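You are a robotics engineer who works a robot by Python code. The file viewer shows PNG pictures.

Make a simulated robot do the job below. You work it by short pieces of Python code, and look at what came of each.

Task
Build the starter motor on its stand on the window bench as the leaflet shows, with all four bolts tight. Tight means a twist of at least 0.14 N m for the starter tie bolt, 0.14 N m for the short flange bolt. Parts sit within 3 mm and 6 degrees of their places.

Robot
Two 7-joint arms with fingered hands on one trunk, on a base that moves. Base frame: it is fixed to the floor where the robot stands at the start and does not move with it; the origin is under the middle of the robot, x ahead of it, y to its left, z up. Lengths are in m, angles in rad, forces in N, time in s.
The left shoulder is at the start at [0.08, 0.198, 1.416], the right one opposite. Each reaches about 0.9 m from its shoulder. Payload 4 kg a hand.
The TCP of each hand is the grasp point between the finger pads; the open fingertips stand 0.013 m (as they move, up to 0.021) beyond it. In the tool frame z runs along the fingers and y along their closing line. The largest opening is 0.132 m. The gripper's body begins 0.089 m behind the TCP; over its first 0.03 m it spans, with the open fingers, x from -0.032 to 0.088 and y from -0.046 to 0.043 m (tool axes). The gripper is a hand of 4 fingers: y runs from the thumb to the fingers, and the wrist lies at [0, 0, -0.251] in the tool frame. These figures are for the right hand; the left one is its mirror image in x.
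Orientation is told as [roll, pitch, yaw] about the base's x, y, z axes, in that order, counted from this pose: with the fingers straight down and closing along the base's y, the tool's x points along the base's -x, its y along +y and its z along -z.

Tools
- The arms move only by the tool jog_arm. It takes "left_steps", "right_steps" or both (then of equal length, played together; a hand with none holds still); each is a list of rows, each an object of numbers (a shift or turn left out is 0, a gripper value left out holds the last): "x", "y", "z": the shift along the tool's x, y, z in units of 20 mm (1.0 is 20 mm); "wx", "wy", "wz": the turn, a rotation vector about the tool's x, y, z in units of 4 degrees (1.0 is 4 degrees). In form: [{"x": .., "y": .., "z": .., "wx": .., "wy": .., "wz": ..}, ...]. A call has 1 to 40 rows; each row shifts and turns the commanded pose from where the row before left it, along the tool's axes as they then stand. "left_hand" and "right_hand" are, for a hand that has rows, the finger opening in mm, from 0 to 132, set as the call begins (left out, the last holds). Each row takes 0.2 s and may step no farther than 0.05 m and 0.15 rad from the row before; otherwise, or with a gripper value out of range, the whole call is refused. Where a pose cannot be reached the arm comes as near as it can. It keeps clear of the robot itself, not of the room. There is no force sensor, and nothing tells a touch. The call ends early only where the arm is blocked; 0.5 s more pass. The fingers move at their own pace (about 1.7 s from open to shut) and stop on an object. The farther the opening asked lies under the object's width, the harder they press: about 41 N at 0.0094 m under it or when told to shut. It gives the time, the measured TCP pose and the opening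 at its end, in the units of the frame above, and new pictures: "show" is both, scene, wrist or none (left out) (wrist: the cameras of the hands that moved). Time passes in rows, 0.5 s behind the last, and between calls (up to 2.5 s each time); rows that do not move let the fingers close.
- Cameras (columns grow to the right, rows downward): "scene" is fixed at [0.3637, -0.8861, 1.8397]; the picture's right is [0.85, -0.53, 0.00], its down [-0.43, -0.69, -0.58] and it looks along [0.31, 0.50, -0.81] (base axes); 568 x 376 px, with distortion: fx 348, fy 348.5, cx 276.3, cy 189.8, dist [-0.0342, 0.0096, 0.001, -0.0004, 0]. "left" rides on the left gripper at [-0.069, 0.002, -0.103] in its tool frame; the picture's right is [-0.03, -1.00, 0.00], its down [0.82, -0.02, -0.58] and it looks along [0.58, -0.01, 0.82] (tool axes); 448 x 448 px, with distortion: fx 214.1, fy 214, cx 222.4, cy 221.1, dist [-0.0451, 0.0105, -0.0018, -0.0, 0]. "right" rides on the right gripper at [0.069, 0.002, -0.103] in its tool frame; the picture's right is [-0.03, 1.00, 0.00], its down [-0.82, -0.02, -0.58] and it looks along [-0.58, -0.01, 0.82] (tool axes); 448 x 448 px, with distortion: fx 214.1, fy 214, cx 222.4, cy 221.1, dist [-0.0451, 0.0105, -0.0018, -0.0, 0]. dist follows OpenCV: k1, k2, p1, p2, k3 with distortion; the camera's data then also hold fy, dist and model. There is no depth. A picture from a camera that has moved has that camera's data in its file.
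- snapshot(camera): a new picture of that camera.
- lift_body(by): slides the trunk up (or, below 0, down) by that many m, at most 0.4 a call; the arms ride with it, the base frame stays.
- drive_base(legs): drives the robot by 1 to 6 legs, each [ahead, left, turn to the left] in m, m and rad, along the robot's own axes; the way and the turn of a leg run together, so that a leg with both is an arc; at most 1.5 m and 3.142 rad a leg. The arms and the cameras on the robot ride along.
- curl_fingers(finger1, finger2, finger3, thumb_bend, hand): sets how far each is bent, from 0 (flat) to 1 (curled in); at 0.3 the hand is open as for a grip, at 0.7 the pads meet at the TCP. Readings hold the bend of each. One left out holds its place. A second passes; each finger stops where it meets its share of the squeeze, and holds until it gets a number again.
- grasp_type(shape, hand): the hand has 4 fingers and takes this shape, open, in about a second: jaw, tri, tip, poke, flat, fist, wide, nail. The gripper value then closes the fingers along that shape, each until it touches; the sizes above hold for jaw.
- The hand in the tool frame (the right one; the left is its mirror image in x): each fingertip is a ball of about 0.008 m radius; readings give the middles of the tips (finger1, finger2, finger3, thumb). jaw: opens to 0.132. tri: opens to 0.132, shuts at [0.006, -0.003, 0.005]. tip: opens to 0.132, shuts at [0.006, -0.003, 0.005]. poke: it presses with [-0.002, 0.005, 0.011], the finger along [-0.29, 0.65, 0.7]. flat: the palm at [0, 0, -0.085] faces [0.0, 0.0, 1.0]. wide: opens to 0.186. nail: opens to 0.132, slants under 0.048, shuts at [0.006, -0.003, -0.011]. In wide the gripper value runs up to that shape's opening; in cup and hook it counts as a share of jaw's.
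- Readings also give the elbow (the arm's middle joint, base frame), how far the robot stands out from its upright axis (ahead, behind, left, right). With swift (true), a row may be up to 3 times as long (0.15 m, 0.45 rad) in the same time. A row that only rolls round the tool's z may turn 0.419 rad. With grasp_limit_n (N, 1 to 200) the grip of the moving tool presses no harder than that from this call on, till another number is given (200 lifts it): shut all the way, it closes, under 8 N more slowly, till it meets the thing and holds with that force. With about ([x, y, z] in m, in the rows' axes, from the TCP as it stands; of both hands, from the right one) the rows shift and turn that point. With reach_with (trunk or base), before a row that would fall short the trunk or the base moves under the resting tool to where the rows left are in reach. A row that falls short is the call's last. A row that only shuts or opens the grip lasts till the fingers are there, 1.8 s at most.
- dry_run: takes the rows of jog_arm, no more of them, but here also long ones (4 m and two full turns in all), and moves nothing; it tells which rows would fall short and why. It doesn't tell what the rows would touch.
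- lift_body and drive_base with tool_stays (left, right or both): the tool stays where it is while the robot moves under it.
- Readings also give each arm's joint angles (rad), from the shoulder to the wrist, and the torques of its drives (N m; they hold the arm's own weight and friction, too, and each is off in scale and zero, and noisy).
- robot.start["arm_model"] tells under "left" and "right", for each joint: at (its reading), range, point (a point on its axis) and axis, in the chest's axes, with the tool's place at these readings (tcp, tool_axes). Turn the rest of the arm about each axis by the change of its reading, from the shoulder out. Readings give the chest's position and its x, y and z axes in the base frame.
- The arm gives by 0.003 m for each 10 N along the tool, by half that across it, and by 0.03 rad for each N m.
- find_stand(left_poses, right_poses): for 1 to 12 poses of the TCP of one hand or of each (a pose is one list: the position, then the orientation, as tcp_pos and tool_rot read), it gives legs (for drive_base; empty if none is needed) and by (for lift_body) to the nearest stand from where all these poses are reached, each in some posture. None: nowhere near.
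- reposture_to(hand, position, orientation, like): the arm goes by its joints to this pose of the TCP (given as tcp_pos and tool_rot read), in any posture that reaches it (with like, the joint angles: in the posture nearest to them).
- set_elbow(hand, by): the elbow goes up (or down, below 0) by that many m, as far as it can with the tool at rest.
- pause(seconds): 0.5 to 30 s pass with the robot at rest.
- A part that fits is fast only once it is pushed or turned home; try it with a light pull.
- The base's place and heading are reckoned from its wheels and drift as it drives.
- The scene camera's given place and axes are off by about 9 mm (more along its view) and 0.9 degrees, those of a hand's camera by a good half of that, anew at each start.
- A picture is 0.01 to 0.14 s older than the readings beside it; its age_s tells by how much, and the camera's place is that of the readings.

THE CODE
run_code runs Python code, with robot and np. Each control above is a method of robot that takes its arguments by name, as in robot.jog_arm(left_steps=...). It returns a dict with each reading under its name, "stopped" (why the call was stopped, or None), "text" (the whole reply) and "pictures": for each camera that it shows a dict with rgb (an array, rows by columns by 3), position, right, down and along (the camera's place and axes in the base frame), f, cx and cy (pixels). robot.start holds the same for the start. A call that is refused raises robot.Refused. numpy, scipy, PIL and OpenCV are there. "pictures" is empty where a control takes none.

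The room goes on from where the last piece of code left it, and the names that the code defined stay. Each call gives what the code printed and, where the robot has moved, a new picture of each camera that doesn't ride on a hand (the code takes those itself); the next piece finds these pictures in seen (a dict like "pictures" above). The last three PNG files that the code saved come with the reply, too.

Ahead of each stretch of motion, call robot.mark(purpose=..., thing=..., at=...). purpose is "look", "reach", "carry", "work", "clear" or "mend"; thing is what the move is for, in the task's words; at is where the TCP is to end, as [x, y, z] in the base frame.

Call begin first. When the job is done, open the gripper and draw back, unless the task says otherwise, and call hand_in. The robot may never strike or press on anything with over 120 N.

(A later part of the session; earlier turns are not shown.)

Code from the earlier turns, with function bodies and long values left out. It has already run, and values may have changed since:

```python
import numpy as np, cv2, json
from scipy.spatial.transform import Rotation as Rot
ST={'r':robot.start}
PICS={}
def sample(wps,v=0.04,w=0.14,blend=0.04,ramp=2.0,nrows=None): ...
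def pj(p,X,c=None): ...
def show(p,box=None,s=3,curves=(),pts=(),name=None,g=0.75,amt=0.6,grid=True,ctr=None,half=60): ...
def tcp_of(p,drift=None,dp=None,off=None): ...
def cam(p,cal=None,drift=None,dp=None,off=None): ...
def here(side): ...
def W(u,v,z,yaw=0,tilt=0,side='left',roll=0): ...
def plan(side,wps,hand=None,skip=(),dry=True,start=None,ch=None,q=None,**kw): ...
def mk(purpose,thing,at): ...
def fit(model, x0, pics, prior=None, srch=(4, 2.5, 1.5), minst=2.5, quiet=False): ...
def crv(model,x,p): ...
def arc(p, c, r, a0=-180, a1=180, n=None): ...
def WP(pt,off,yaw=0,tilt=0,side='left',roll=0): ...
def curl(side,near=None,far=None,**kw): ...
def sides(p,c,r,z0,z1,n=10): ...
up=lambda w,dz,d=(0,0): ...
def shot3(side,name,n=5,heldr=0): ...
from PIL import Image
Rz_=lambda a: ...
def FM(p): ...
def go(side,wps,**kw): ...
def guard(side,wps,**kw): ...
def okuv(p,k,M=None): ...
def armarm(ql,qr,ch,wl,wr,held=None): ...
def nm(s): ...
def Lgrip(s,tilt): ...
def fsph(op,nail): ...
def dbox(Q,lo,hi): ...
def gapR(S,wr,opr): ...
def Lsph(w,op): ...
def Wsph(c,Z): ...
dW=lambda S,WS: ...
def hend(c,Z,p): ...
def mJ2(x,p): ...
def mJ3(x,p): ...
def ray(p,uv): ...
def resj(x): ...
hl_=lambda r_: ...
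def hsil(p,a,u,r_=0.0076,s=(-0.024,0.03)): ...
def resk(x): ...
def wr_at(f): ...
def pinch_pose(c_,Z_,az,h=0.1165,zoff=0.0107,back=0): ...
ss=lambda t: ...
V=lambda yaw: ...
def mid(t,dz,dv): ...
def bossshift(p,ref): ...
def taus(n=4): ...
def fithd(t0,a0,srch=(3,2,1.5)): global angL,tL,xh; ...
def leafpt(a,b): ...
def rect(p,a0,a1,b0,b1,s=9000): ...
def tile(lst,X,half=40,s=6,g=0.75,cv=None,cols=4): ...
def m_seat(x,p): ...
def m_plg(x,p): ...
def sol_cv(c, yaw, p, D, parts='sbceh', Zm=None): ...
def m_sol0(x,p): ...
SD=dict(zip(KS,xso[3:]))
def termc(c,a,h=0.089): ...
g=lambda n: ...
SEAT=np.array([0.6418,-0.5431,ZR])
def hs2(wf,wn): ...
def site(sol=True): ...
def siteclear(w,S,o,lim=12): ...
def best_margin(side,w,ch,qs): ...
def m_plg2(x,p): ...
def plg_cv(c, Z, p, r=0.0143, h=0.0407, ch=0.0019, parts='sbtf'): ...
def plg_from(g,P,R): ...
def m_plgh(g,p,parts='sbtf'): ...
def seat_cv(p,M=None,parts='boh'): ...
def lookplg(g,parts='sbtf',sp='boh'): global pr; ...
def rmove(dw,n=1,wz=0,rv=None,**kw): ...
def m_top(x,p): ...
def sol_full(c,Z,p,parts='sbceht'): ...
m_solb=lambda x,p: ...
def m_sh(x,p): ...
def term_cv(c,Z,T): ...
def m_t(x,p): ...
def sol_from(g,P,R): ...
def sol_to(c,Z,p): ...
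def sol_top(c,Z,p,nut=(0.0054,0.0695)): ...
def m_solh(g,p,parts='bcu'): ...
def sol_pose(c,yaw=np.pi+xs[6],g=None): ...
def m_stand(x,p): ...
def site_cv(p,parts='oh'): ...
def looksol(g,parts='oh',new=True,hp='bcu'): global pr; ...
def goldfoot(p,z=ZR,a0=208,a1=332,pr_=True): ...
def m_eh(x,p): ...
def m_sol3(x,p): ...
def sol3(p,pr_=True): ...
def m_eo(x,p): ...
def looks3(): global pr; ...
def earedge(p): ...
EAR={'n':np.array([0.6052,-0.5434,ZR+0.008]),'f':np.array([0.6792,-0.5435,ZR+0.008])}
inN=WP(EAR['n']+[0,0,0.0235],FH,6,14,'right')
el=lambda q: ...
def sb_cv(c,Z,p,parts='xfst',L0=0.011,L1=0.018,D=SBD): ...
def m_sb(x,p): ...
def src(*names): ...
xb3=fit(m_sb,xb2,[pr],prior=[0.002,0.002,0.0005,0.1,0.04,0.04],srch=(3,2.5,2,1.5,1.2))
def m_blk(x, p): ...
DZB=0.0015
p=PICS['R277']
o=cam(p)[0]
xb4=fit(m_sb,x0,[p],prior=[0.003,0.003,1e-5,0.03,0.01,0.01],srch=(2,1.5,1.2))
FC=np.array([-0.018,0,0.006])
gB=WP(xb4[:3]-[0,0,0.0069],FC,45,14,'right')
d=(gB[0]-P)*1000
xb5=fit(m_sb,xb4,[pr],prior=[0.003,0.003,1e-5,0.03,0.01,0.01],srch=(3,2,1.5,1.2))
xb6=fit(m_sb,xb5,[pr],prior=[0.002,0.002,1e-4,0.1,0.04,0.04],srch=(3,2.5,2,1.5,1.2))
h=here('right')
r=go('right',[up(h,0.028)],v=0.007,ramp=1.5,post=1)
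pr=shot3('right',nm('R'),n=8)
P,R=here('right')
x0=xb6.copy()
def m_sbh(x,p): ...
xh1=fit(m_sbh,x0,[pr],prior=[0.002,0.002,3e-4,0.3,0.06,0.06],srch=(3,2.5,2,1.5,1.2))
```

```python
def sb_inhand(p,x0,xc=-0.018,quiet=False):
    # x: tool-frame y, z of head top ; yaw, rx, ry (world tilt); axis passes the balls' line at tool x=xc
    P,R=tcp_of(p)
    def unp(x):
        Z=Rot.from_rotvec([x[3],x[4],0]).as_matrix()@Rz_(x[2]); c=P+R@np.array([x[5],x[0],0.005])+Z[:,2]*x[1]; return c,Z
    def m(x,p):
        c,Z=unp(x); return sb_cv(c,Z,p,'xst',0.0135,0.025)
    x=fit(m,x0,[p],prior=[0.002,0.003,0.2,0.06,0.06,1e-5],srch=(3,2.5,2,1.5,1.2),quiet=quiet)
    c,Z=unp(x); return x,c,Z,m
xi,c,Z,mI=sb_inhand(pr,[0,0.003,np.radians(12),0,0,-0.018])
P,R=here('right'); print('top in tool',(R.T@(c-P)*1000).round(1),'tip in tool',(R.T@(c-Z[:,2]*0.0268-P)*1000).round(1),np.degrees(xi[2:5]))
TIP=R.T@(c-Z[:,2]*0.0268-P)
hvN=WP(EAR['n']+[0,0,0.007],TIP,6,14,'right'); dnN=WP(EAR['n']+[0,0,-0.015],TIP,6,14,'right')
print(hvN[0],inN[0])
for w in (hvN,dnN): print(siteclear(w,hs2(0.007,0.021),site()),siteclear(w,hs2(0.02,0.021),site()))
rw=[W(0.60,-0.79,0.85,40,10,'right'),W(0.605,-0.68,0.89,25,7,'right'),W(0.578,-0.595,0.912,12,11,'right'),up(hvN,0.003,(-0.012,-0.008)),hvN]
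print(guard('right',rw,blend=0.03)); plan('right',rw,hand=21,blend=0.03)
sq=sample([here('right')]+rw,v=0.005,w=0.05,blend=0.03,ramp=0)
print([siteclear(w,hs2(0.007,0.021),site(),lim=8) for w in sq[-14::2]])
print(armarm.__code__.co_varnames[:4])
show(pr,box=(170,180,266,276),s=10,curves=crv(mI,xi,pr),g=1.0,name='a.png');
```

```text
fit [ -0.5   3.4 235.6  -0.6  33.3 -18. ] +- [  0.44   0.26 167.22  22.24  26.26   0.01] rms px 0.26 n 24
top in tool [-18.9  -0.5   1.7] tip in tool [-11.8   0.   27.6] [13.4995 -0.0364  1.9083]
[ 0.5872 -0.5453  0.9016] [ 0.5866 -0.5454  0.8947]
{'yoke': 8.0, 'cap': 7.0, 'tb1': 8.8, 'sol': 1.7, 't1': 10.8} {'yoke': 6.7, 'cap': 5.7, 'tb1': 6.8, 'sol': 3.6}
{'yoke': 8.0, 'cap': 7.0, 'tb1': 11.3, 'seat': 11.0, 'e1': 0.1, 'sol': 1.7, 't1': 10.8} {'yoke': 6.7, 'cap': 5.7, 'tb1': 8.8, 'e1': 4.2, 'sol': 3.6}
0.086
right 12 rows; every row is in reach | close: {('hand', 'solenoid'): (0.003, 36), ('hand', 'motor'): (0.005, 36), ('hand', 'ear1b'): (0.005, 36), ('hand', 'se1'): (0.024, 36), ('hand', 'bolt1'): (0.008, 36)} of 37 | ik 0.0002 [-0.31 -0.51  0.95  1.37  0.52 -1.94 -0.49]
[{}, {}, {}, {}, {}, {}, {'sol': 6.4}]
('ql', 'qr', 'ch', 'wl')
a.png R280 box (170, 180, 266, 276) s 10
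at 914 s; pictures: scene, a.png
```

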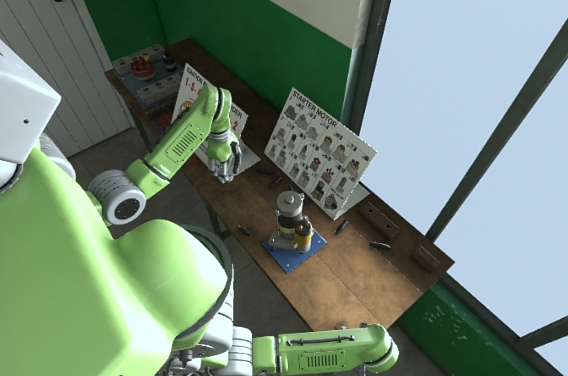

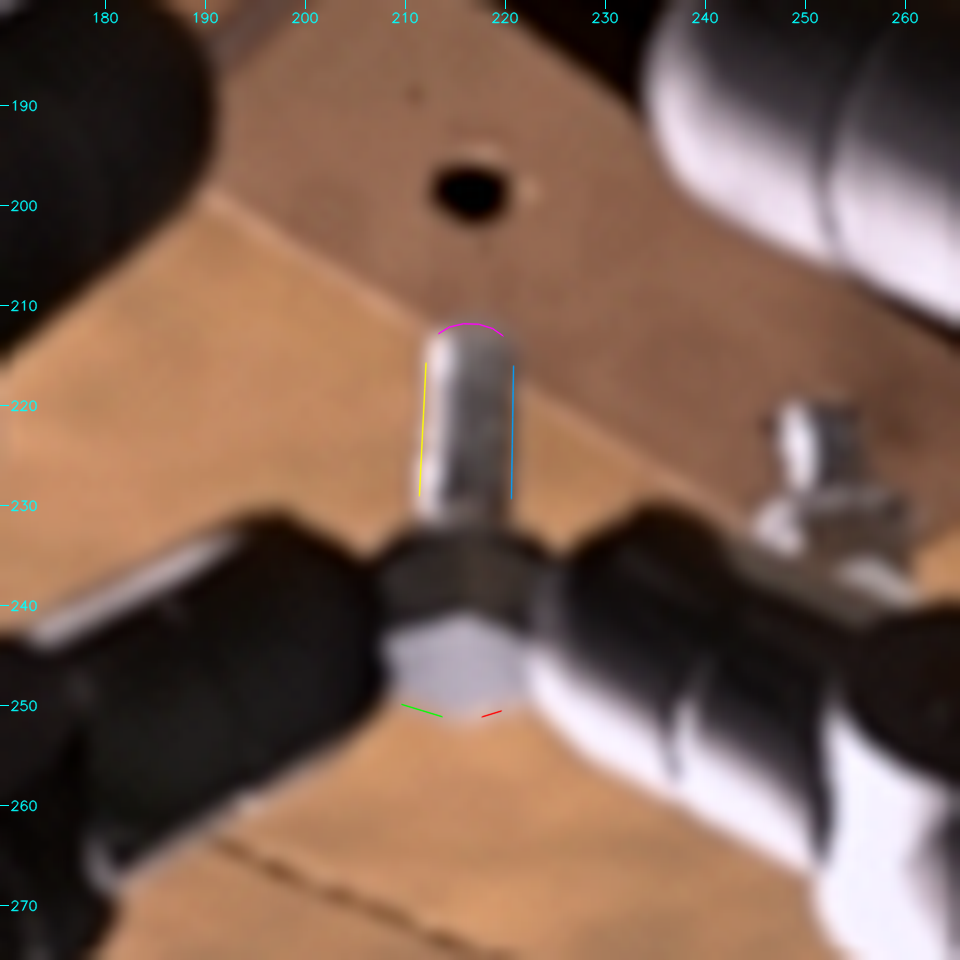

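```python
hv=WP(EAR['n']+[-0.005,0,0.006],TIP,6,14,'right')
rw=[W(0.60,-0.79,0.85,40,10,'right'),W(0.603,-0.68,0.89,25,7,'right'),W(0.574,-0.595,0.910,12,11,'right'),up(hv,0.002,(-0.010,-0.008)),hv]
r=go('right',rw,v=0.028,blend=0.03,ramp=3,post=1)
nl,nr=nm('L'),nm('R'); pl=shot3('left',nl,n=8); pr=shot3('right',nr,n=8); print(r['right_fingertips'])
xi,c,Z,mI=sb_inhand(pr,np.r_[xi[:2],xi[2]-np.radians(39),0,0.03,-0.018])
P,R=here('right'); print('top in tool',(R.T@(c-P)*1000).round(1),'tip in tool',(R.T@(c-Z[:,2]*0.0268-P)*1000).round(1),np.degrees(xi[2:5]))
cv=[k[0] for k in site_cv(pr)]
Image.fromarray(np.hstack([show(pr,box=(140,130,300,290),s=6,curves=crv(mI,xi,pr),pts=[EAR['n']],g=0.7),show(pl,ctr=EAR['n'],half=40,s=12,pts=[EAR['n'],c,c-Z[:,2]*0.0268],g=0.7)])).save('a.png')
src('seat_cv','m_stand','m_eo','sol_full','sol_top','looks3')
```

```text
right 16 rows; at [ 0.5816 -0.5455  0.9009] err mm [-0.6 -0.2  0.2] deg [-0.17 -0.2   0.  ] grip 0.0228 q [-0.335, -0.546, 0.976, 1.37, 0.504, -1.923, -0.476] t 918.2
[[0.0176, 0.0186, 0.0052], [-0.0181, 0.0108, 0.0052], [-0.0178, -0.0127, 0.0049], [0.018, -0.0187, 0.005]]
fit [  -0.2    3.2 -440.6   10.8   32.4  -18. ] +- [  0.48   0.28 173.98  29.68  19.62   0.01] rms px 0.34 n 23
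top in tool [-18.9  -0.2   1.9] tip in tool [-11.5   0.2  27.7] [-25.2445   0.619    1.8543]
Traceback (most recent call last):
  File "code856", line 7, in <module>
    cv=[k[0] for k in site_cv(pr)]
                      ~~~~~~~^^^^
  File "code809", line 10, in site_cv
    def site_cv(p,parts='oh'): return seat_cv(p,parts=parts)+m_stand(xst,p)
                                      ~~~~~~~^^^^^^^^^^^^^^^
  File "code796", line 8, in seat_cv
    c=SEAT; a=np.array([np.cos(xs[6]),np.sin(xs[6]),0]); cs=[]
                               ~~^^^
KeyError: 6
at 918 s; pictures: scene
```

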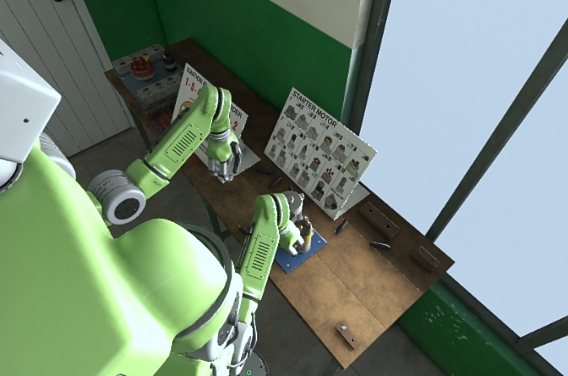

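```python
Image.fromarray(np.hstack([show(pr,box=(140,130,300,290),s=6,curves=crv(mI,xi,pr),pts=[EAR['n']],g=0.7),show(pl,ctr=EAR['n'],half=40,s=12,pts=[EAR['n'],c,c-Z[:,2]*0.0268],g=0.7)])).save('a.png')
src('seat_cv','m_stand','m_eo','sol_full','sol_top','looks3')
```

```text
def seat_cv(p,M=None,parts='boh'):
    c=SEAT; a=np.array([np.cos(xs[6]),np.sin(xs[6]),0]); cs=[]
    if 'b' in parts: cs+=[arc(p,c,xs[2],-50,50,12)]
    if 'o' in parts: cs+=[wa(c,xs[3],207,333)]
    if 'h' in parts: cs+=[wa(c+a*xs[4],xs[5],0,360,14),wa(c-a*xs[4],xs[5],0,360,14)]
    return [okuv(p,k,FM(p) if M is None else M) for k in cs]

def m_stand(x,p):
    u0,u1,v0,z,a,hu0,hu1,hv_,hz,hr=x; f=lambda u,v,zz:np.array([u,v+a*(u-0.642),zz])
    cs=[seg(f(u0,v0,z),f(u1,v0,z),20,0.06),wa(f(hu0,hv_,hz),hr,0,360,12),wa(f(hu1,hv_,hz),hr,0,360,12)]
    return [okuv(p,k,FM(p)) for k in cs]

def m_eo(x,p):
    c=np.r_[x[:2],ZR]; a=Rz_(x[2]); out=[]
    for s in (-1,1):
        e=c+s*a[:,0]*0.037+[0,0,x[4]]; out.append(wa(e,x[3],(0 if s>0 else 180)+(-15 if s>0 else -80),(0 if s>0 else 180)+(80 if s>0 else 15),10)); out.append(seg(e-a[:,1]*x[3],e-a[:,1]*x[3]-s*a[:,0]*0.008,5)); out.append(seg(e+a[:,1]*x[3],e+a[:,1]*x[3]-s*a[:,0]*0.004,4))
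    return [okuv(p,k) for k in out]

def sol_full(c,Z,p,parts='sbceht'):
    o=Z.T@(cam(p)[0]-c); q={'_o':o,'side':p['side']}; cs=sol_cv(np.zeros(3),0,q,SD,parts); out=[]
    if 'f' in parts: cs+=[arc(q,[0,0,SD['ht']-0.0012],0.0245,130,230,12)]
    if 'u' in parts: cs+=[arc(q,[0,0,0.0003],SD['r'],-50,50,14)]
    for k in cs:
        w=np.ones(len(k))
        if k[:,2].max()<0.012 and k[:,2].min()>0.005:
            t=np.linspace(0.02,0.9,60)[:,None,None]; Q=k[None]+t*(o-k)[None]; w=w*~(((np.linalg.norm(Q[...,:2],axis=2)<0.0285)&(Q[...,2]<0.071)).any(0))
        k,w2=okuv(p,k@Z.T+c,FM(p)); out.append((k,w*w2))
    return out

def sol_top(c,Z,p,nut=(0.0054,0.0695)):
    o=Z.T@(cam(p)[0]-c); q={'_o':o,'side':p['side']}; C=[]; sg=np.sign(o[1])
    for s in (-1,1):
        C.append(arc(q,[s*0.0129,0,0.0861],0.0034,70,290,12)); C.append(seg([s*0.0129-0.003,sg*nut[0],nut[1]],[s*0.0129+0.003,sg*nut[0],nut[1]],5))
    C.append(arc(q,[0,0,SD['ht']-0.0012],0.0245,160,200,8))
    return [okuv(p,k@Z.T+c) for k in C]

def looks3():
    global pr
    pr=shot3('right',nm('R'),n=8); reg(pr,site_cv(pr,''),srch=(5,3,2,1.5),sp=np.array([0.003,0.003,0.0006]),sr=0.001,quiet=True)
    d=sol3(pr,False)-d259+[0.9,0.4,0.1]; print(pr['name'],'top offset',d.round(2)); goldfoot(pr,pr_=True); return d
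at 918 s; pictures: a.png
```

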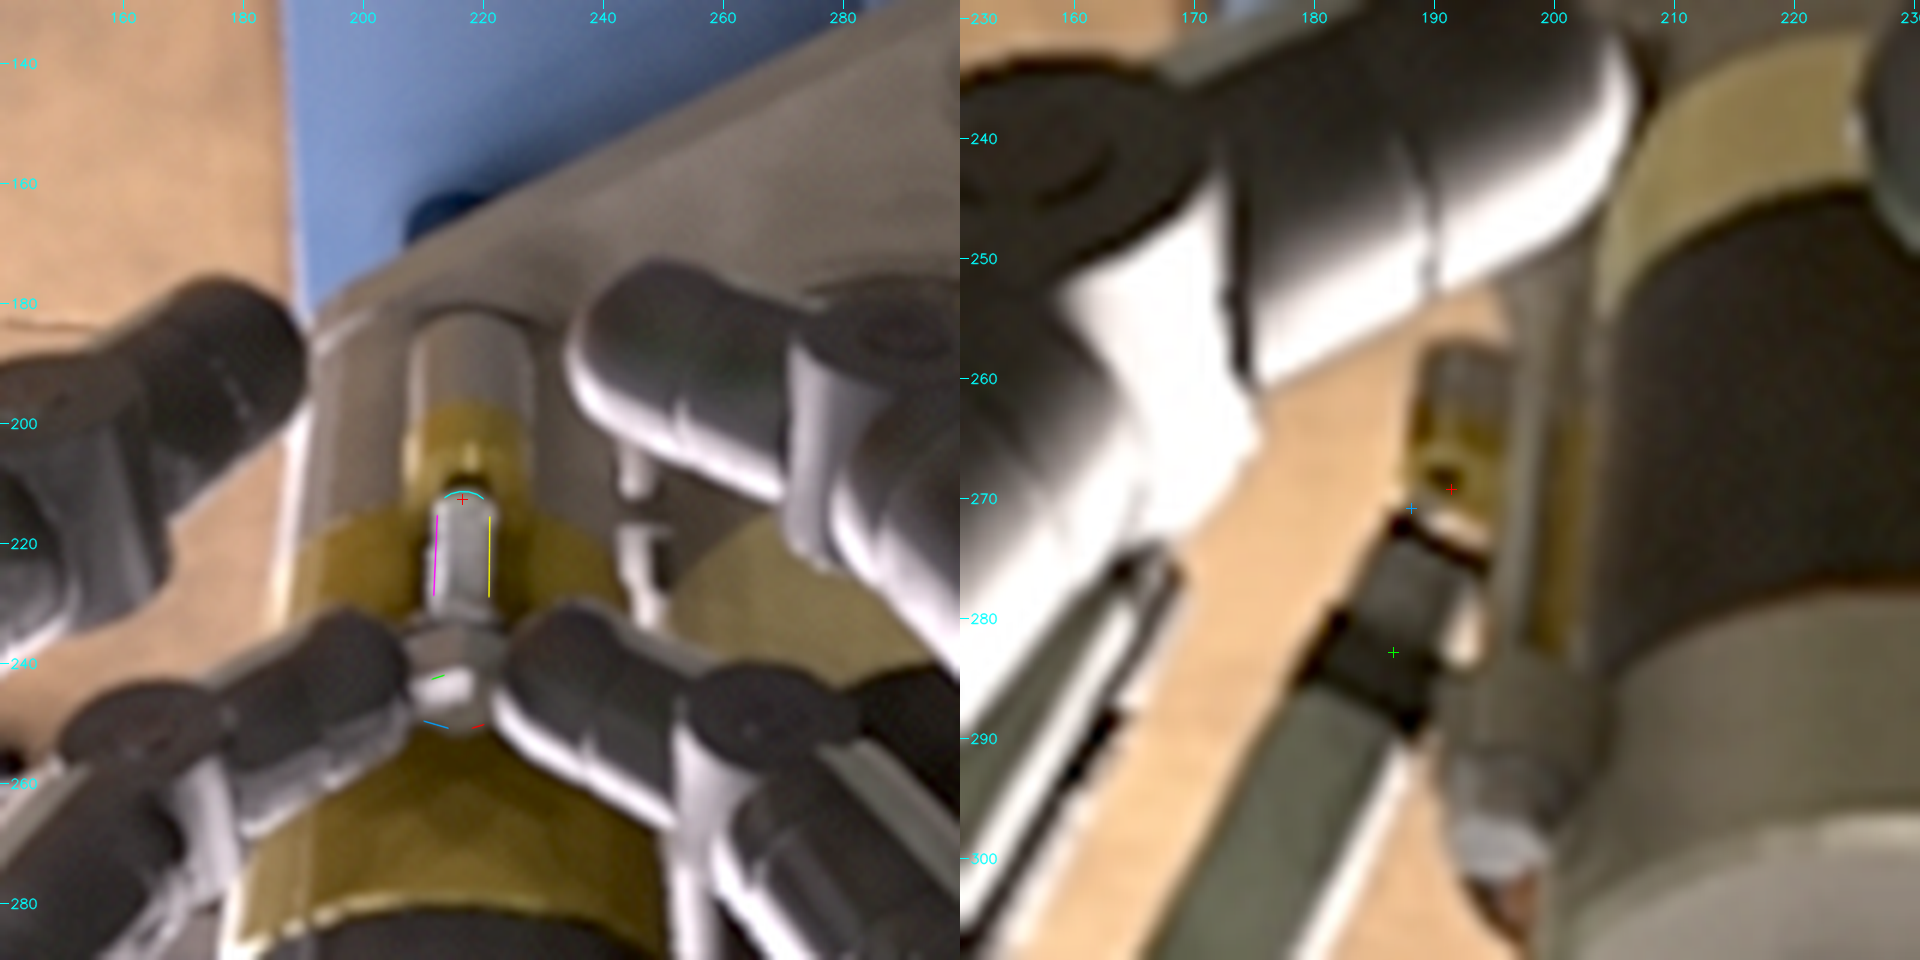

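```python
print(SD); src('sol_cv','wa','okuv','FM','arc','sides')
def boltmask(p,c,Z):
    M=FM(p).copy(); uv=pj(p,np.array([c,c-Z[:,2]*0.0268])); cv2.line(M,tuple(int(round(k)) for k in uv[0]),tuple(int(round(k)) for k in uv[1]),0,11); return M
C=sol_full(SEAT,np.eye(3),pr,'sbce')
show(pr,box=(150,150,290,300),s=8,curves=[k[0] for k in C],g=0.6,name='a.png'); show(pr,box=(190,175,245,235),s=16,g=0.8,name='b.png');
```

```text
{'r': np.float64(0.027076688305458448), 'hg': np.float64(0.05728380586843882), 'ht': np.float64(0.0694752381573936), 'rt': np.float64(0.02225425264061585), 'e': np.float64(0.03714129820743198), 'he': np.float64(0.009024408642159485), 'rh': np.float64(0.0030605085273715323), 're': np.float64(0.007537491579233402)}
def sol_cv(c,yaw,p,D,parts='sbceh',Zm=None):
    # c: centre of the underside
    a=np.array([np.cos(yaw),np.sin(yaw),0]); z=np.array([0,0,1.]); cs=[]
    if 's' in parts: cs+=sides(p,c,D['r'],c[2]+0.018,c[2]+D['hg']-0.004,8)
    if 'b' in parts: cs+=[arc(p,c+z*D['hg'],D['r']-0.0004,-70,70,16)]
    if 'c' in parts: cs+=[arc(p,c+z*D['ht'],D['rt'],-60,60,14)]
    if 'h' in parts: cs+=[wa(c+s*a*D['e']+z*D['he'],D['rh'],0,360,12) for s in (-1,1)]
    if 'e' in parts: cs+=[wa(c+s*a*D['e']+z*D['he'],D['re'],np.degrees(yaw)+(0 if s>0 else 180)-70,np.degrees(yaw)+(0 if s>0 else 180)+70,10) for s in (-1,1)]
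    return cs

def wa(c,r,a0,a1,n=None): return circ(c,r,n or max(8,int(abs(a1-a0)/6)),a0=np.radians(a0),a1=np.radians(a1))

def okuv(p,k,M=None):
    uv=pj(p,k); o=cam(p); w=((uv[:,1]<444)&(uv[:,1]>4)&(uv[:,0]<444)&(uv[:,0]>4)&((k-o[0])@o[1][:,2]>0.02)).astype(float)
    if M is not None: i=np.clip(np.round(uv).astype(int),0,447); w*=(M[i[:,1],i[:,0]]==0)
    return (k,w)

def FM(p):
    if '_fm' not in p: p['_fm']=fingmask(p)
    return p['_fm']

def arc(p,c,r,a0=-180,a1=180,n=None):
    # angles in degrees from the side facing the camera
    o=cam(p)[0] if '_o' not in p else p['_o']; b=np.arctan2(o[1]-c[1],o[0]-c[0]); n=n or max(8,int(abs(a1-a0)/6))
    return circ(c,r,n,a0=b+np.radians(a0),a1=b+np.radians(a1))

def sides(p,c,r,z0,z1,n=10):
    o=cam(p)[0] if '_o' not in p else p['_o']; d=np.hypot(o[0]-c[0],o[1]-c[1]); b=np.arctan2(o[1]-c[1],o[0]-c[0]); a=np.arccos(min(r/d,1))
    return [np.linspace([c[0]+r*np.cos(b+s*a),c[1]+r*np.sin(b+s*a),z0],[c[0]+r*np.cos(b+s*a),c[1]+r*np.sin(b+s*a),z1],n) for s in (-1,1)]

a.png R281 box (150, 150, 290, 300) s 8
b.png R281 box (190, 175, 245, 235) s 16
at 918 s; pictures: a.png, b.png
```

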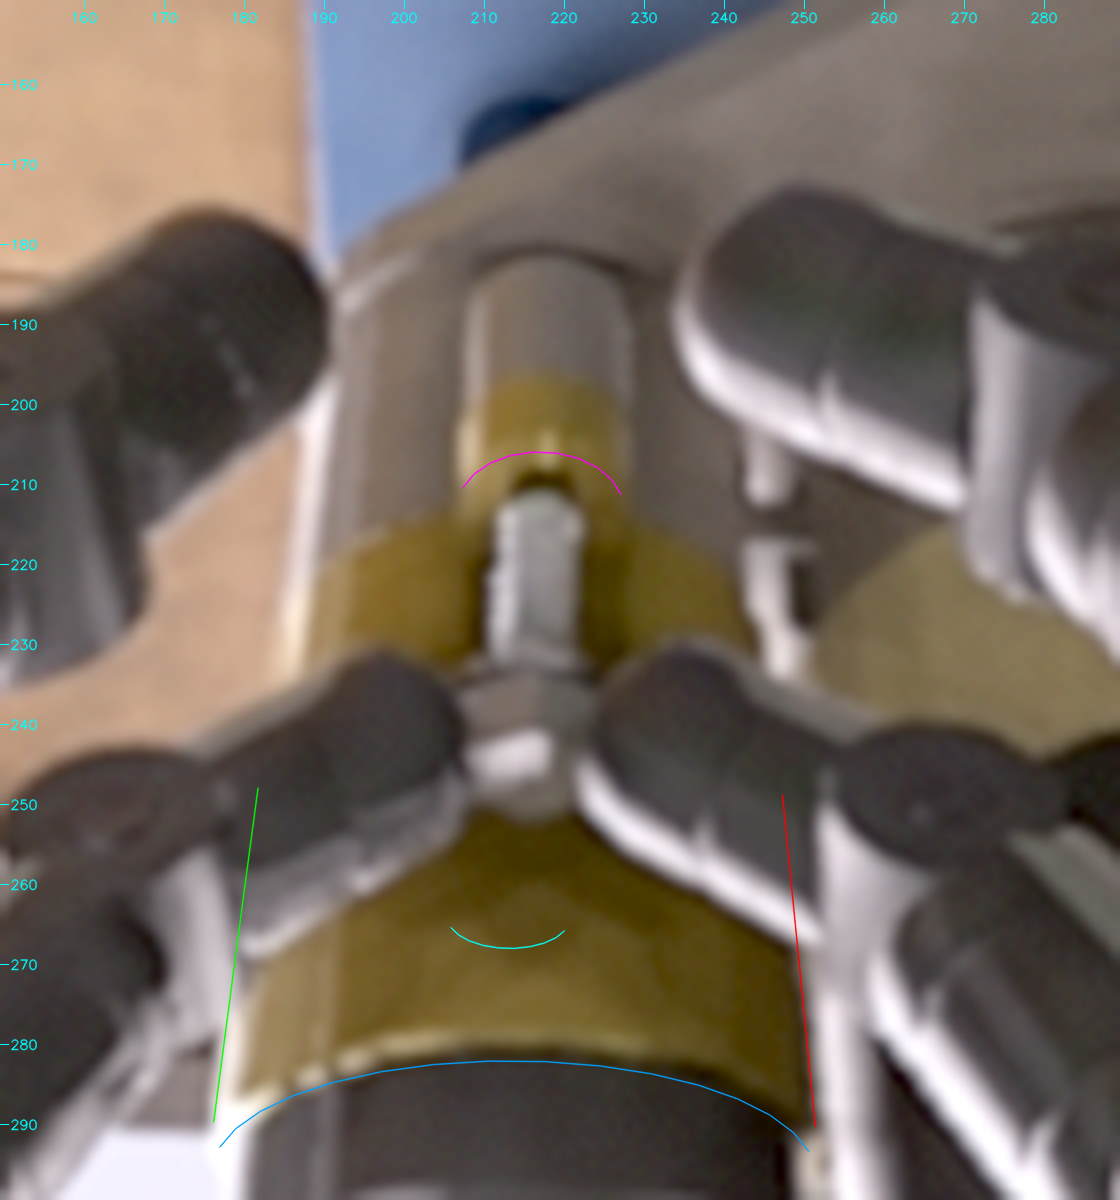

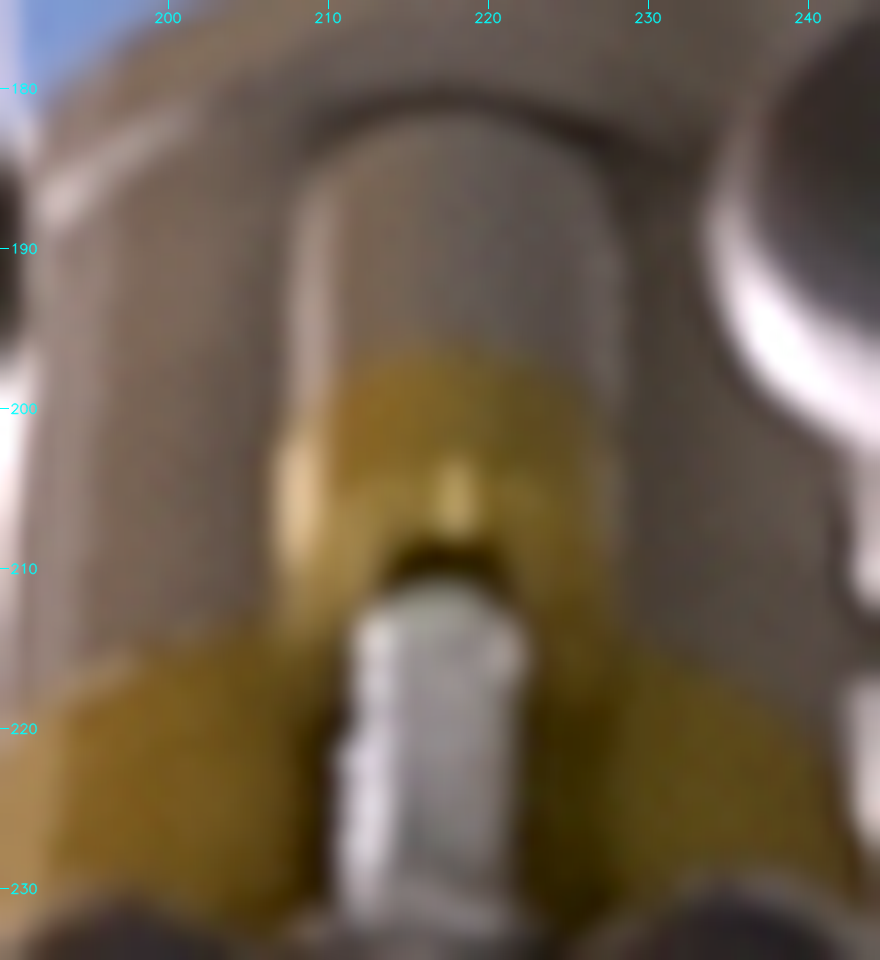

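```python
def ear_cv(p,d,key='n',parts='sbflh',he=0.0085):
    c=SEAT+np.array(d); sg=-1 if key=='n' else 1; e=c+[sg*0.0369,-0.0003,0]; z=np.array([0,0,1.]); C=[]
    if 's' in parts: C+=sides(p,c,SD['r'],c[2]+0.040,c[2]+SD['hg']-0.002,6)
    if 'b' in parts: C+=[arc(p,c+z*SD['hg'],SD['r']-0.0004,-60,60,16)]
    if 'c' in parts: C+=[arc(p,c+z*SD['ht'],SD['rt'],-60,60,14)]
    if 'f' in parts: C+=[arc(p,c,SD['r'],-60,-25,7),arc(p,c,SD['r'],25,55,7)]
    if 'l' in parts: C+=[arc(p,e,0.0075,-50,50,8)]
    if 'h' in parts: C+=[arc(p,e+z*he,0.0032,-50,50,8)]
    return [okuv(p,k,FM(p)) for k in C]
def m_ear(key,parts='sbflh'): return lambda x,p: ear_cv(p,x,key,parts)
for parts in ('sbflh','bflh','sbh','sbcflh'):
    de=fit(m_ear('n',parts),[0,0,0],[pr],prior=[0.003,0.003,0.002],srch=(3,2,1.5),minst=1.5)
de=fit(m_ear('n'),[0,0,0],[pr],prior=[0.003,0.003,0.002],srch=(3,2,1.5),minst=1.5)
tip=c-Z[:,2]*0.0268; hole=SEAT+de+[-0.0369,-0.0003,0.0085]; print('hole-tip',((hole-tip)*1000).round(1))
Image.fromarray(np.hstack([show(pr,box=(160,170,270,330),s=7,curves=crv(m_ear('n','sbcflh'),de,pr),g=0.6),show(pl,box=(176,250,208,290),s=28,g=0.9,pts=[hole,tip])])).save('a.png')
```

```text
fit [-0.3  1.2 -1. ] +- [0.54 0.27 0.38] rms px 0.42 n 47
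fit [-0.4  1.5 -1. ] +- [0.54 0.32 0.38] rms px 0.41 n 45
fit [ 4.   1.7 -3. ] +- [0.84 0.28 0.49] rms px 0.41 n 28
fit [-1.9  0.6  0.3] +- [0.47 0.24 0.27] rms px 0.45 n 61
fit [-0.3  1.2 -1. ] +- [0.54 0.27 0.38] rms px 0.42 n 47
hole-tip [ 5.1  1.3 -6.7]
at 918 s; pictures: a.png
```

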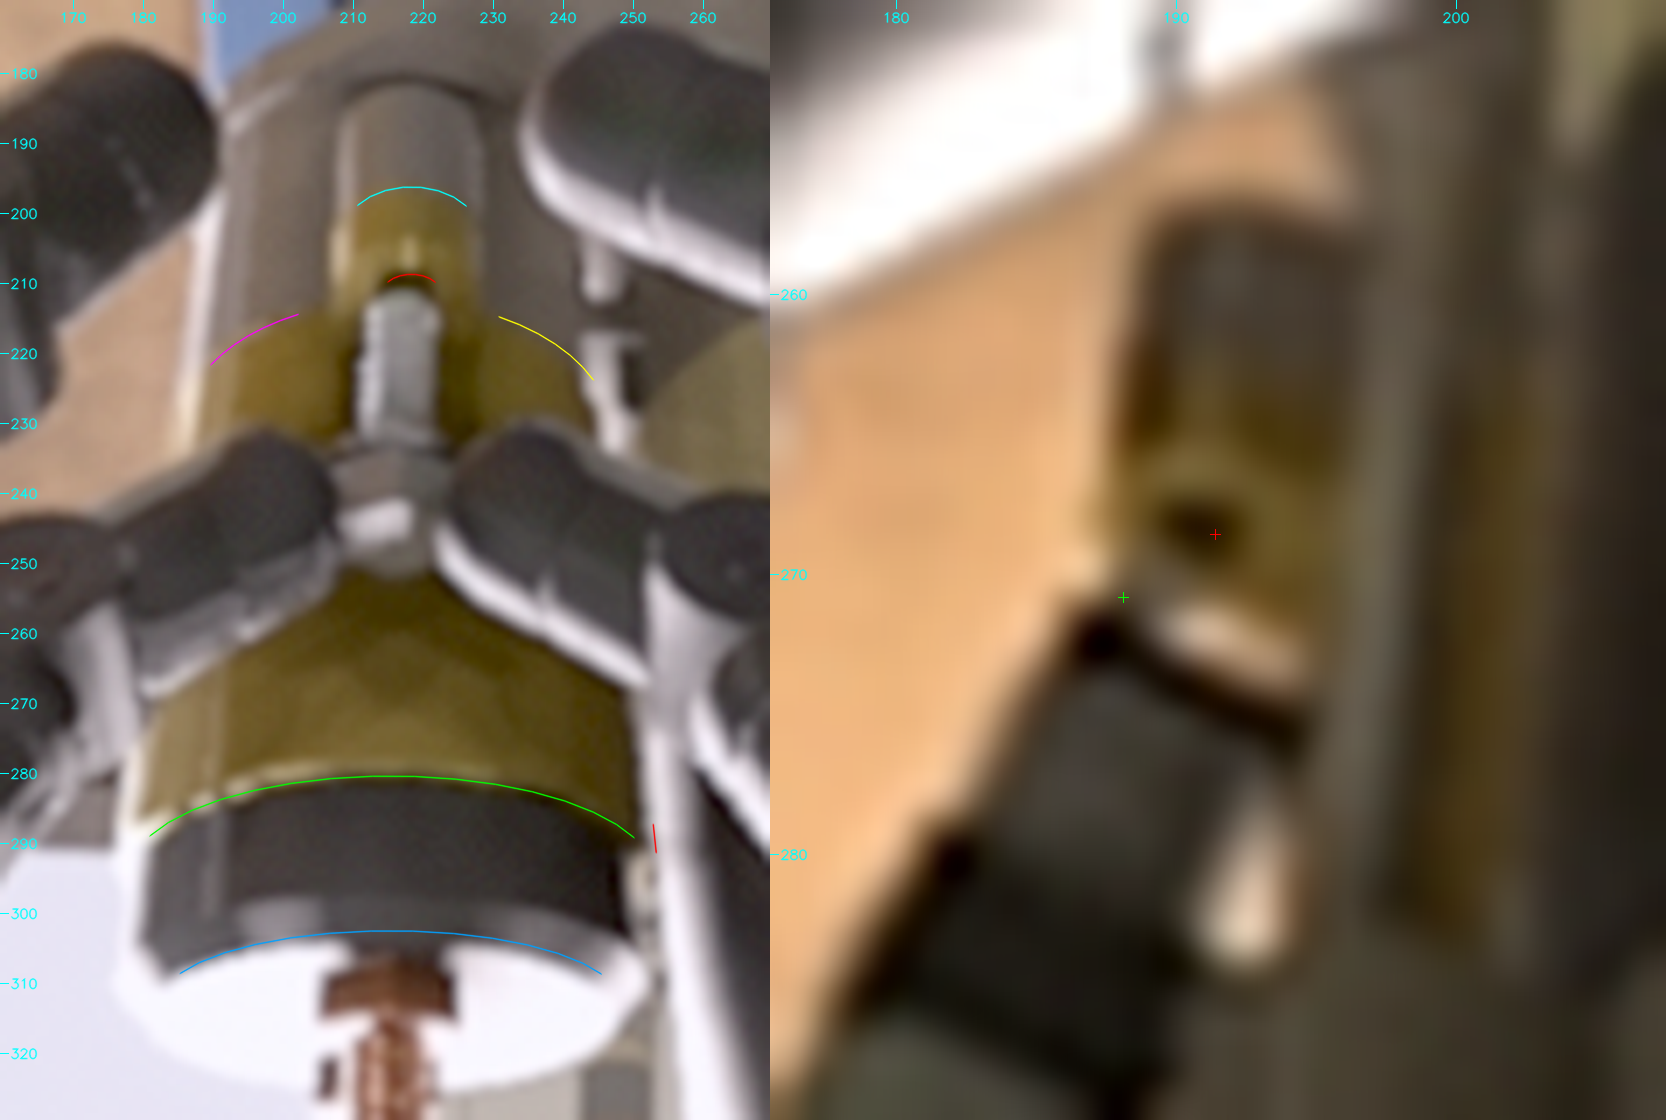

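```python
xiN=xi.copy()
def looksb(key,box=(190,178,246,258),s=12,left=True,xc=-0.018):
    global pr,pl,xi,c,Z,mI,de,tip,hole
    pr=shot3('right',nm('R'),n=10)
    xi,c,Z,mI=sb_inhand(pr,np.r_[xi[:5],xc],quiet=True); P,R=here('right'); tip=c-Z[:,2]*0.0268
    print('top in tool',(R.T@(c-P)*1000).round(1),'tip in tool',(R.T@(tip-P)*1000).round(1),np.degrees(xi[2:5]).round(1),'tcp',P.round(4),'tau',ST['r']['right_joint torques'])
    de=fit(m_ear(key,'bfl'),de,[pr],prior=[0.002,0.002,0.0004],srch=(2.5,2,1.5),minst=1.5)
    hole=SEAT+de+[(-1 if key=='n' else 1)*0.0369,-0.0003,0.0085]; print('hole-tip',((hole-tip)*1000).round(1))
    ims=[show(pr,box=box,s=s,g=0.8),show(pr,box=box,s=s,g=0.8,curves=crv(m_ear(key,'flh'),de,pr)+crv(mI,xi,pr))]
    if left:
        pl=shot3('left',nm('L'),n=10); ims.append(show(pl,box=(178,250,202,290),s=24,g=0.9))
    Image.fromarray(np.hstack(ims)).save('a.png')
de=np.array([-0.001,0.0008,-0.0004])
r=rmove((4.4,0.5,-5.1),2)
looksb('n')
```

```text
top in tool [-19.   -0.7   1.8] tip in tool [-11.    0.1  27.4] [-22.6   1.3   3.5] tcp [ 0.586  -0.5448  0.8944] tau [-0.16, 5.57, 10.29, 6.56, -0.14, 0.13, 0.03]
fit [-1.7  0.9 -0.9] +- [0.44 0.34 0.31] rms px 0.48 n 35
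hole-tip [ 0.   0.4 -0.2]
at 919 s; pictures: scene, a.png
```

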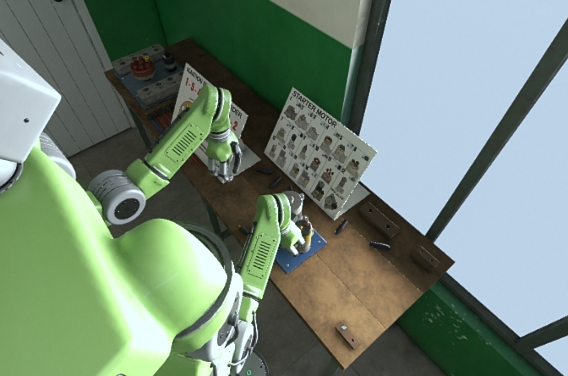

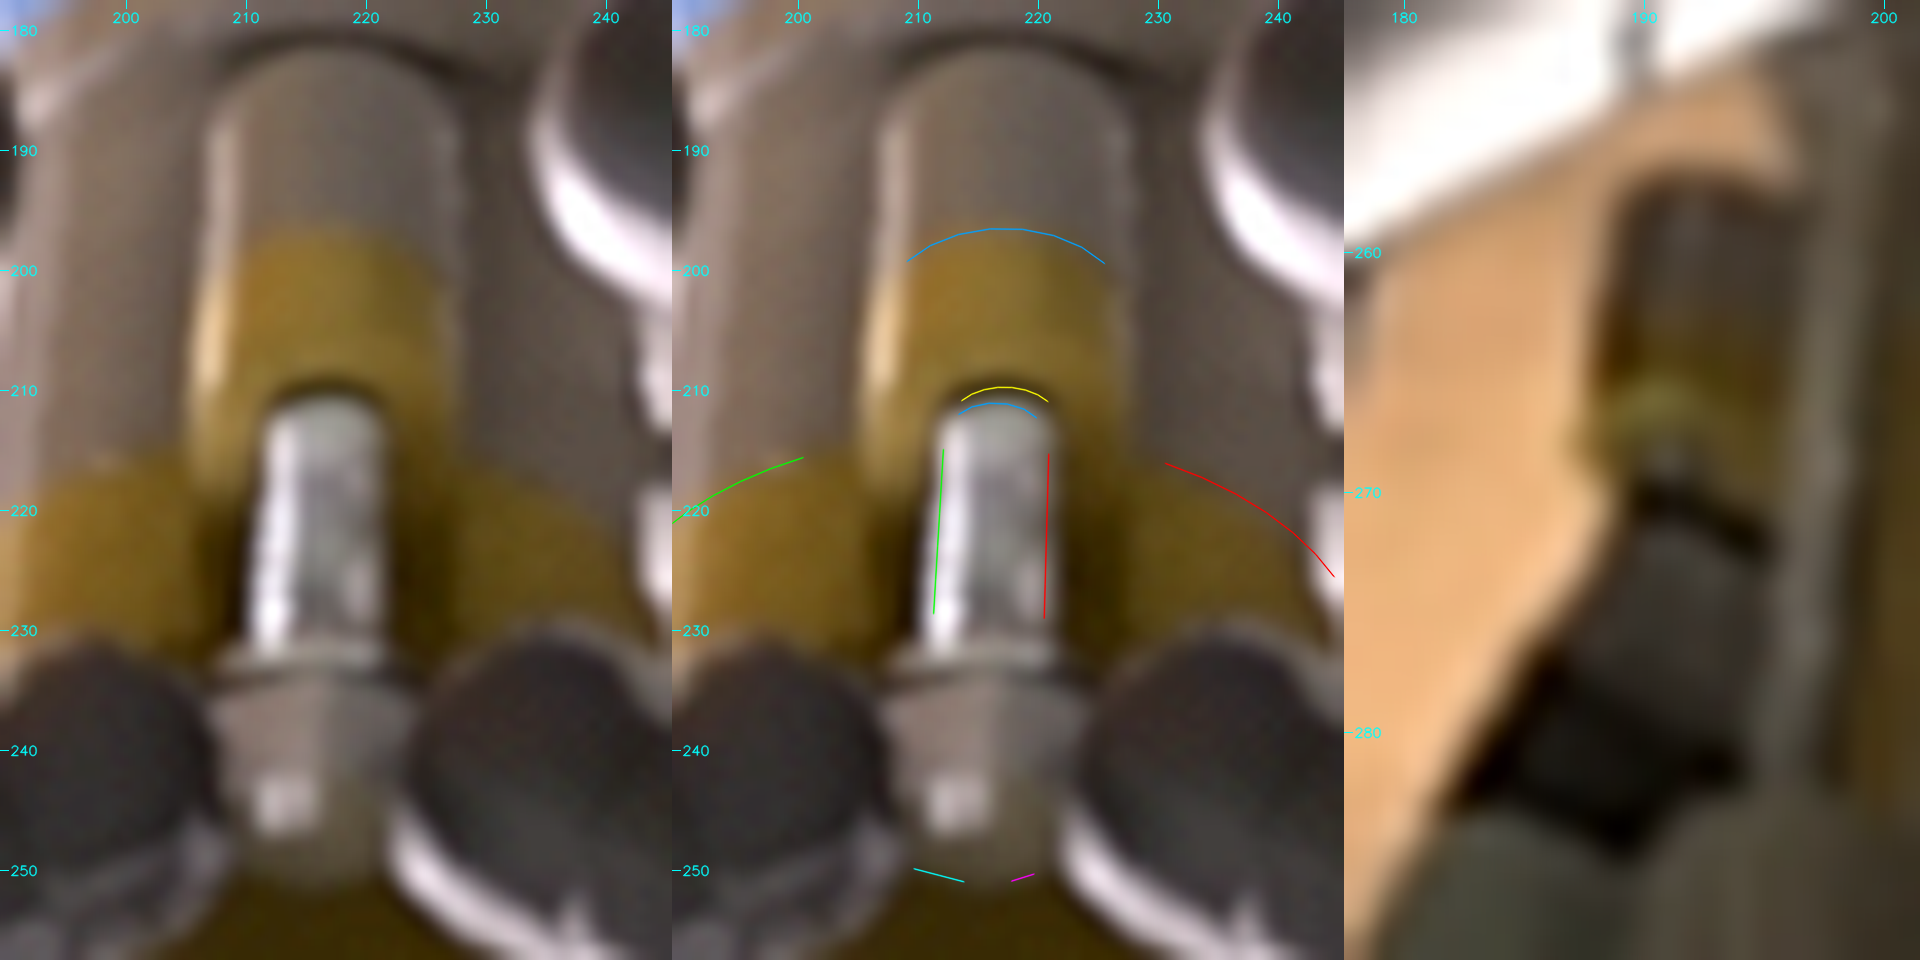

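```python
r=rmove((0,0,-5),3)
looksb('n')
```

```text
top in tool [-18.9  -0.6   1.9] tip in tool [-11.3   0.1  27.6] [-22.7   1.2   2.6] tcp [ 0.5855 -0.5446  0.8899] tau [-0.63, 5.77, 9.99, 6.4, -0.2, 0.21, 0.04]
fit [ 0.1  0.5 -1.2] +- [0.48 0.35 0.26] rms px 0.39 n 34
hole-tip [ 1.9 -0.2  4.1]
at 920 s; pictures: scene, a.png
```

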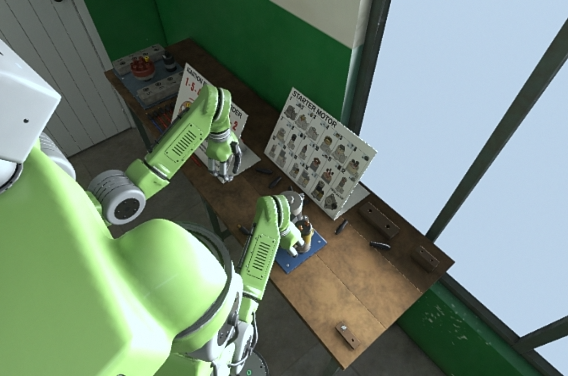

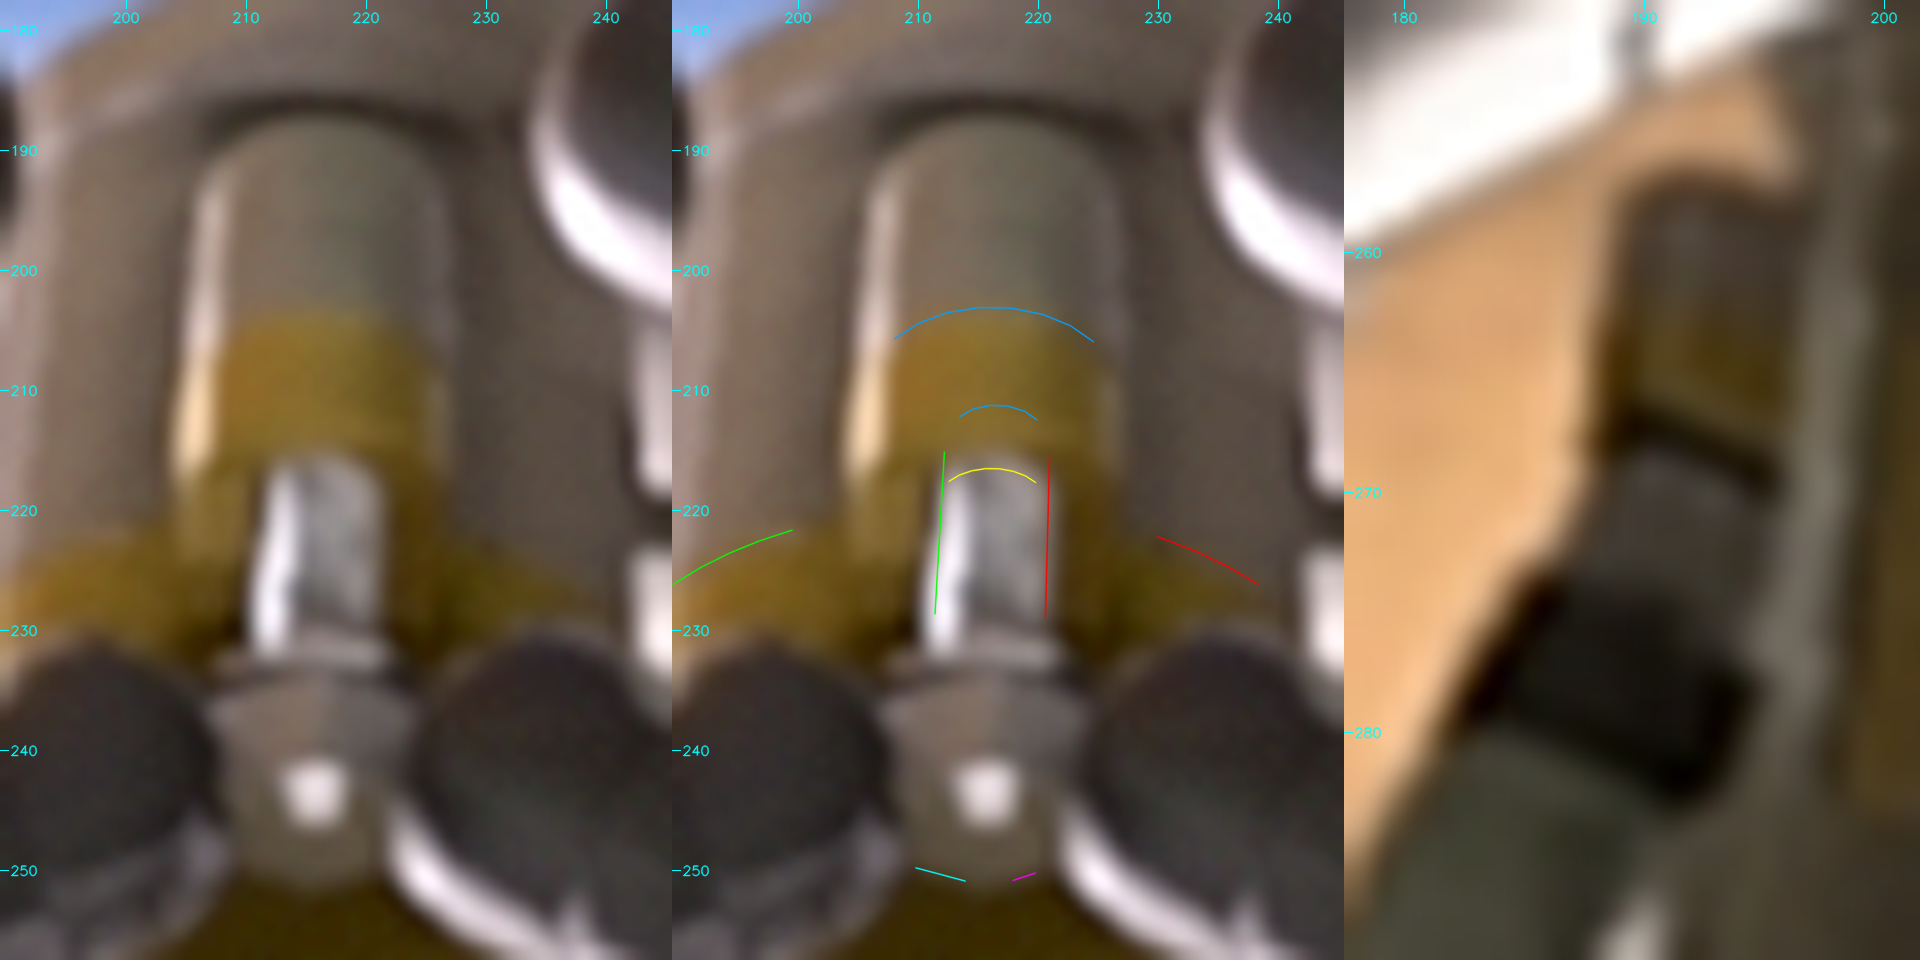

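```python
r=rmove((-0.2,0.1,-7),4)
looksb('n',box=(190,190,246,270),left=False)
```

```text
top in tool [-19.   -0.8   2. ] tip in tool [-10.4   0.1  27.4] [-21.7   1.3   4.8] tcp [ 0.5854 -0.5445  0.8837] tau [0.16, 5.43, 10.17, 6.65, -0.11, 0.15, 0.0]
fit [ 0.5  0.9 -1.3] +- [0.51 0.43 0.24] rms px 0.41 n 23
hole-tip [ 3.3  0.1 10.2]
at 921 s; pictures: scene, a.png
```

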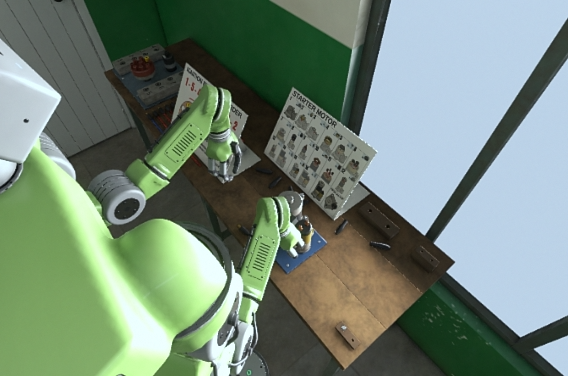

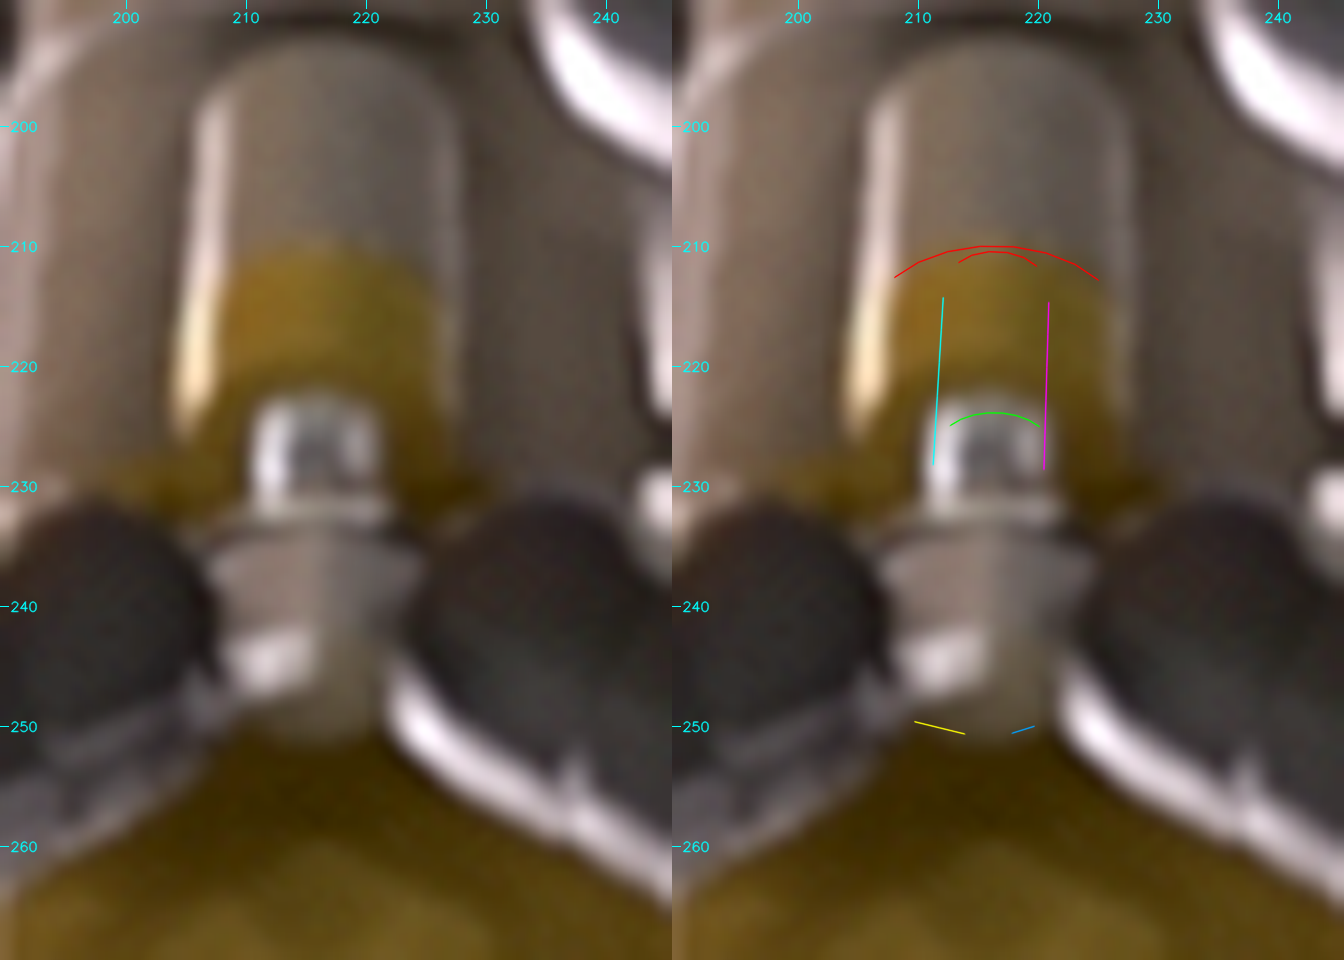

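```python
r=rmove((0,0,-3),2)
mk('clear','short flange bolt',up(here('right'),0.01,(-0.015,-0.02))[0])
r=curl('right',far=0.62)
pr=shot3('right',nm('R'),n=10)
de=fit(m_ear('n','bfl'),de,[pr],prior=[0.002,0.002,0.0004],srch=(2.5,2,1.5),minst=1.5)
hole=SEAT+de+[-0.0369,-0.0003,0.0085]
show(pr,box=(180,190,256,280),s=12,g=0.8,name='a.png',pts=[hole+[0,0,0.007],hole+[0,0,0.011],hole+[0,0,0.015]]);
```

```text
right tips [[0.0176, 0.0186, 0.0052], [-0.0183, 0.0203, 0.0051], [-0.0172, -0.02, 0.0048], [0.018, -0.0187, 0.005]] bend [0.63, 0.63, 0.63, 0.63] shape fingers grip 0.0228 t 923.0
fit [-0.7  0.9 -1.5] +- [0.5  0.37 0.22] rms px 0.33 n 27
a.png R285 box (180, 190, 256, 280) s 12
at 923 s; pictures: scene, a.png
```

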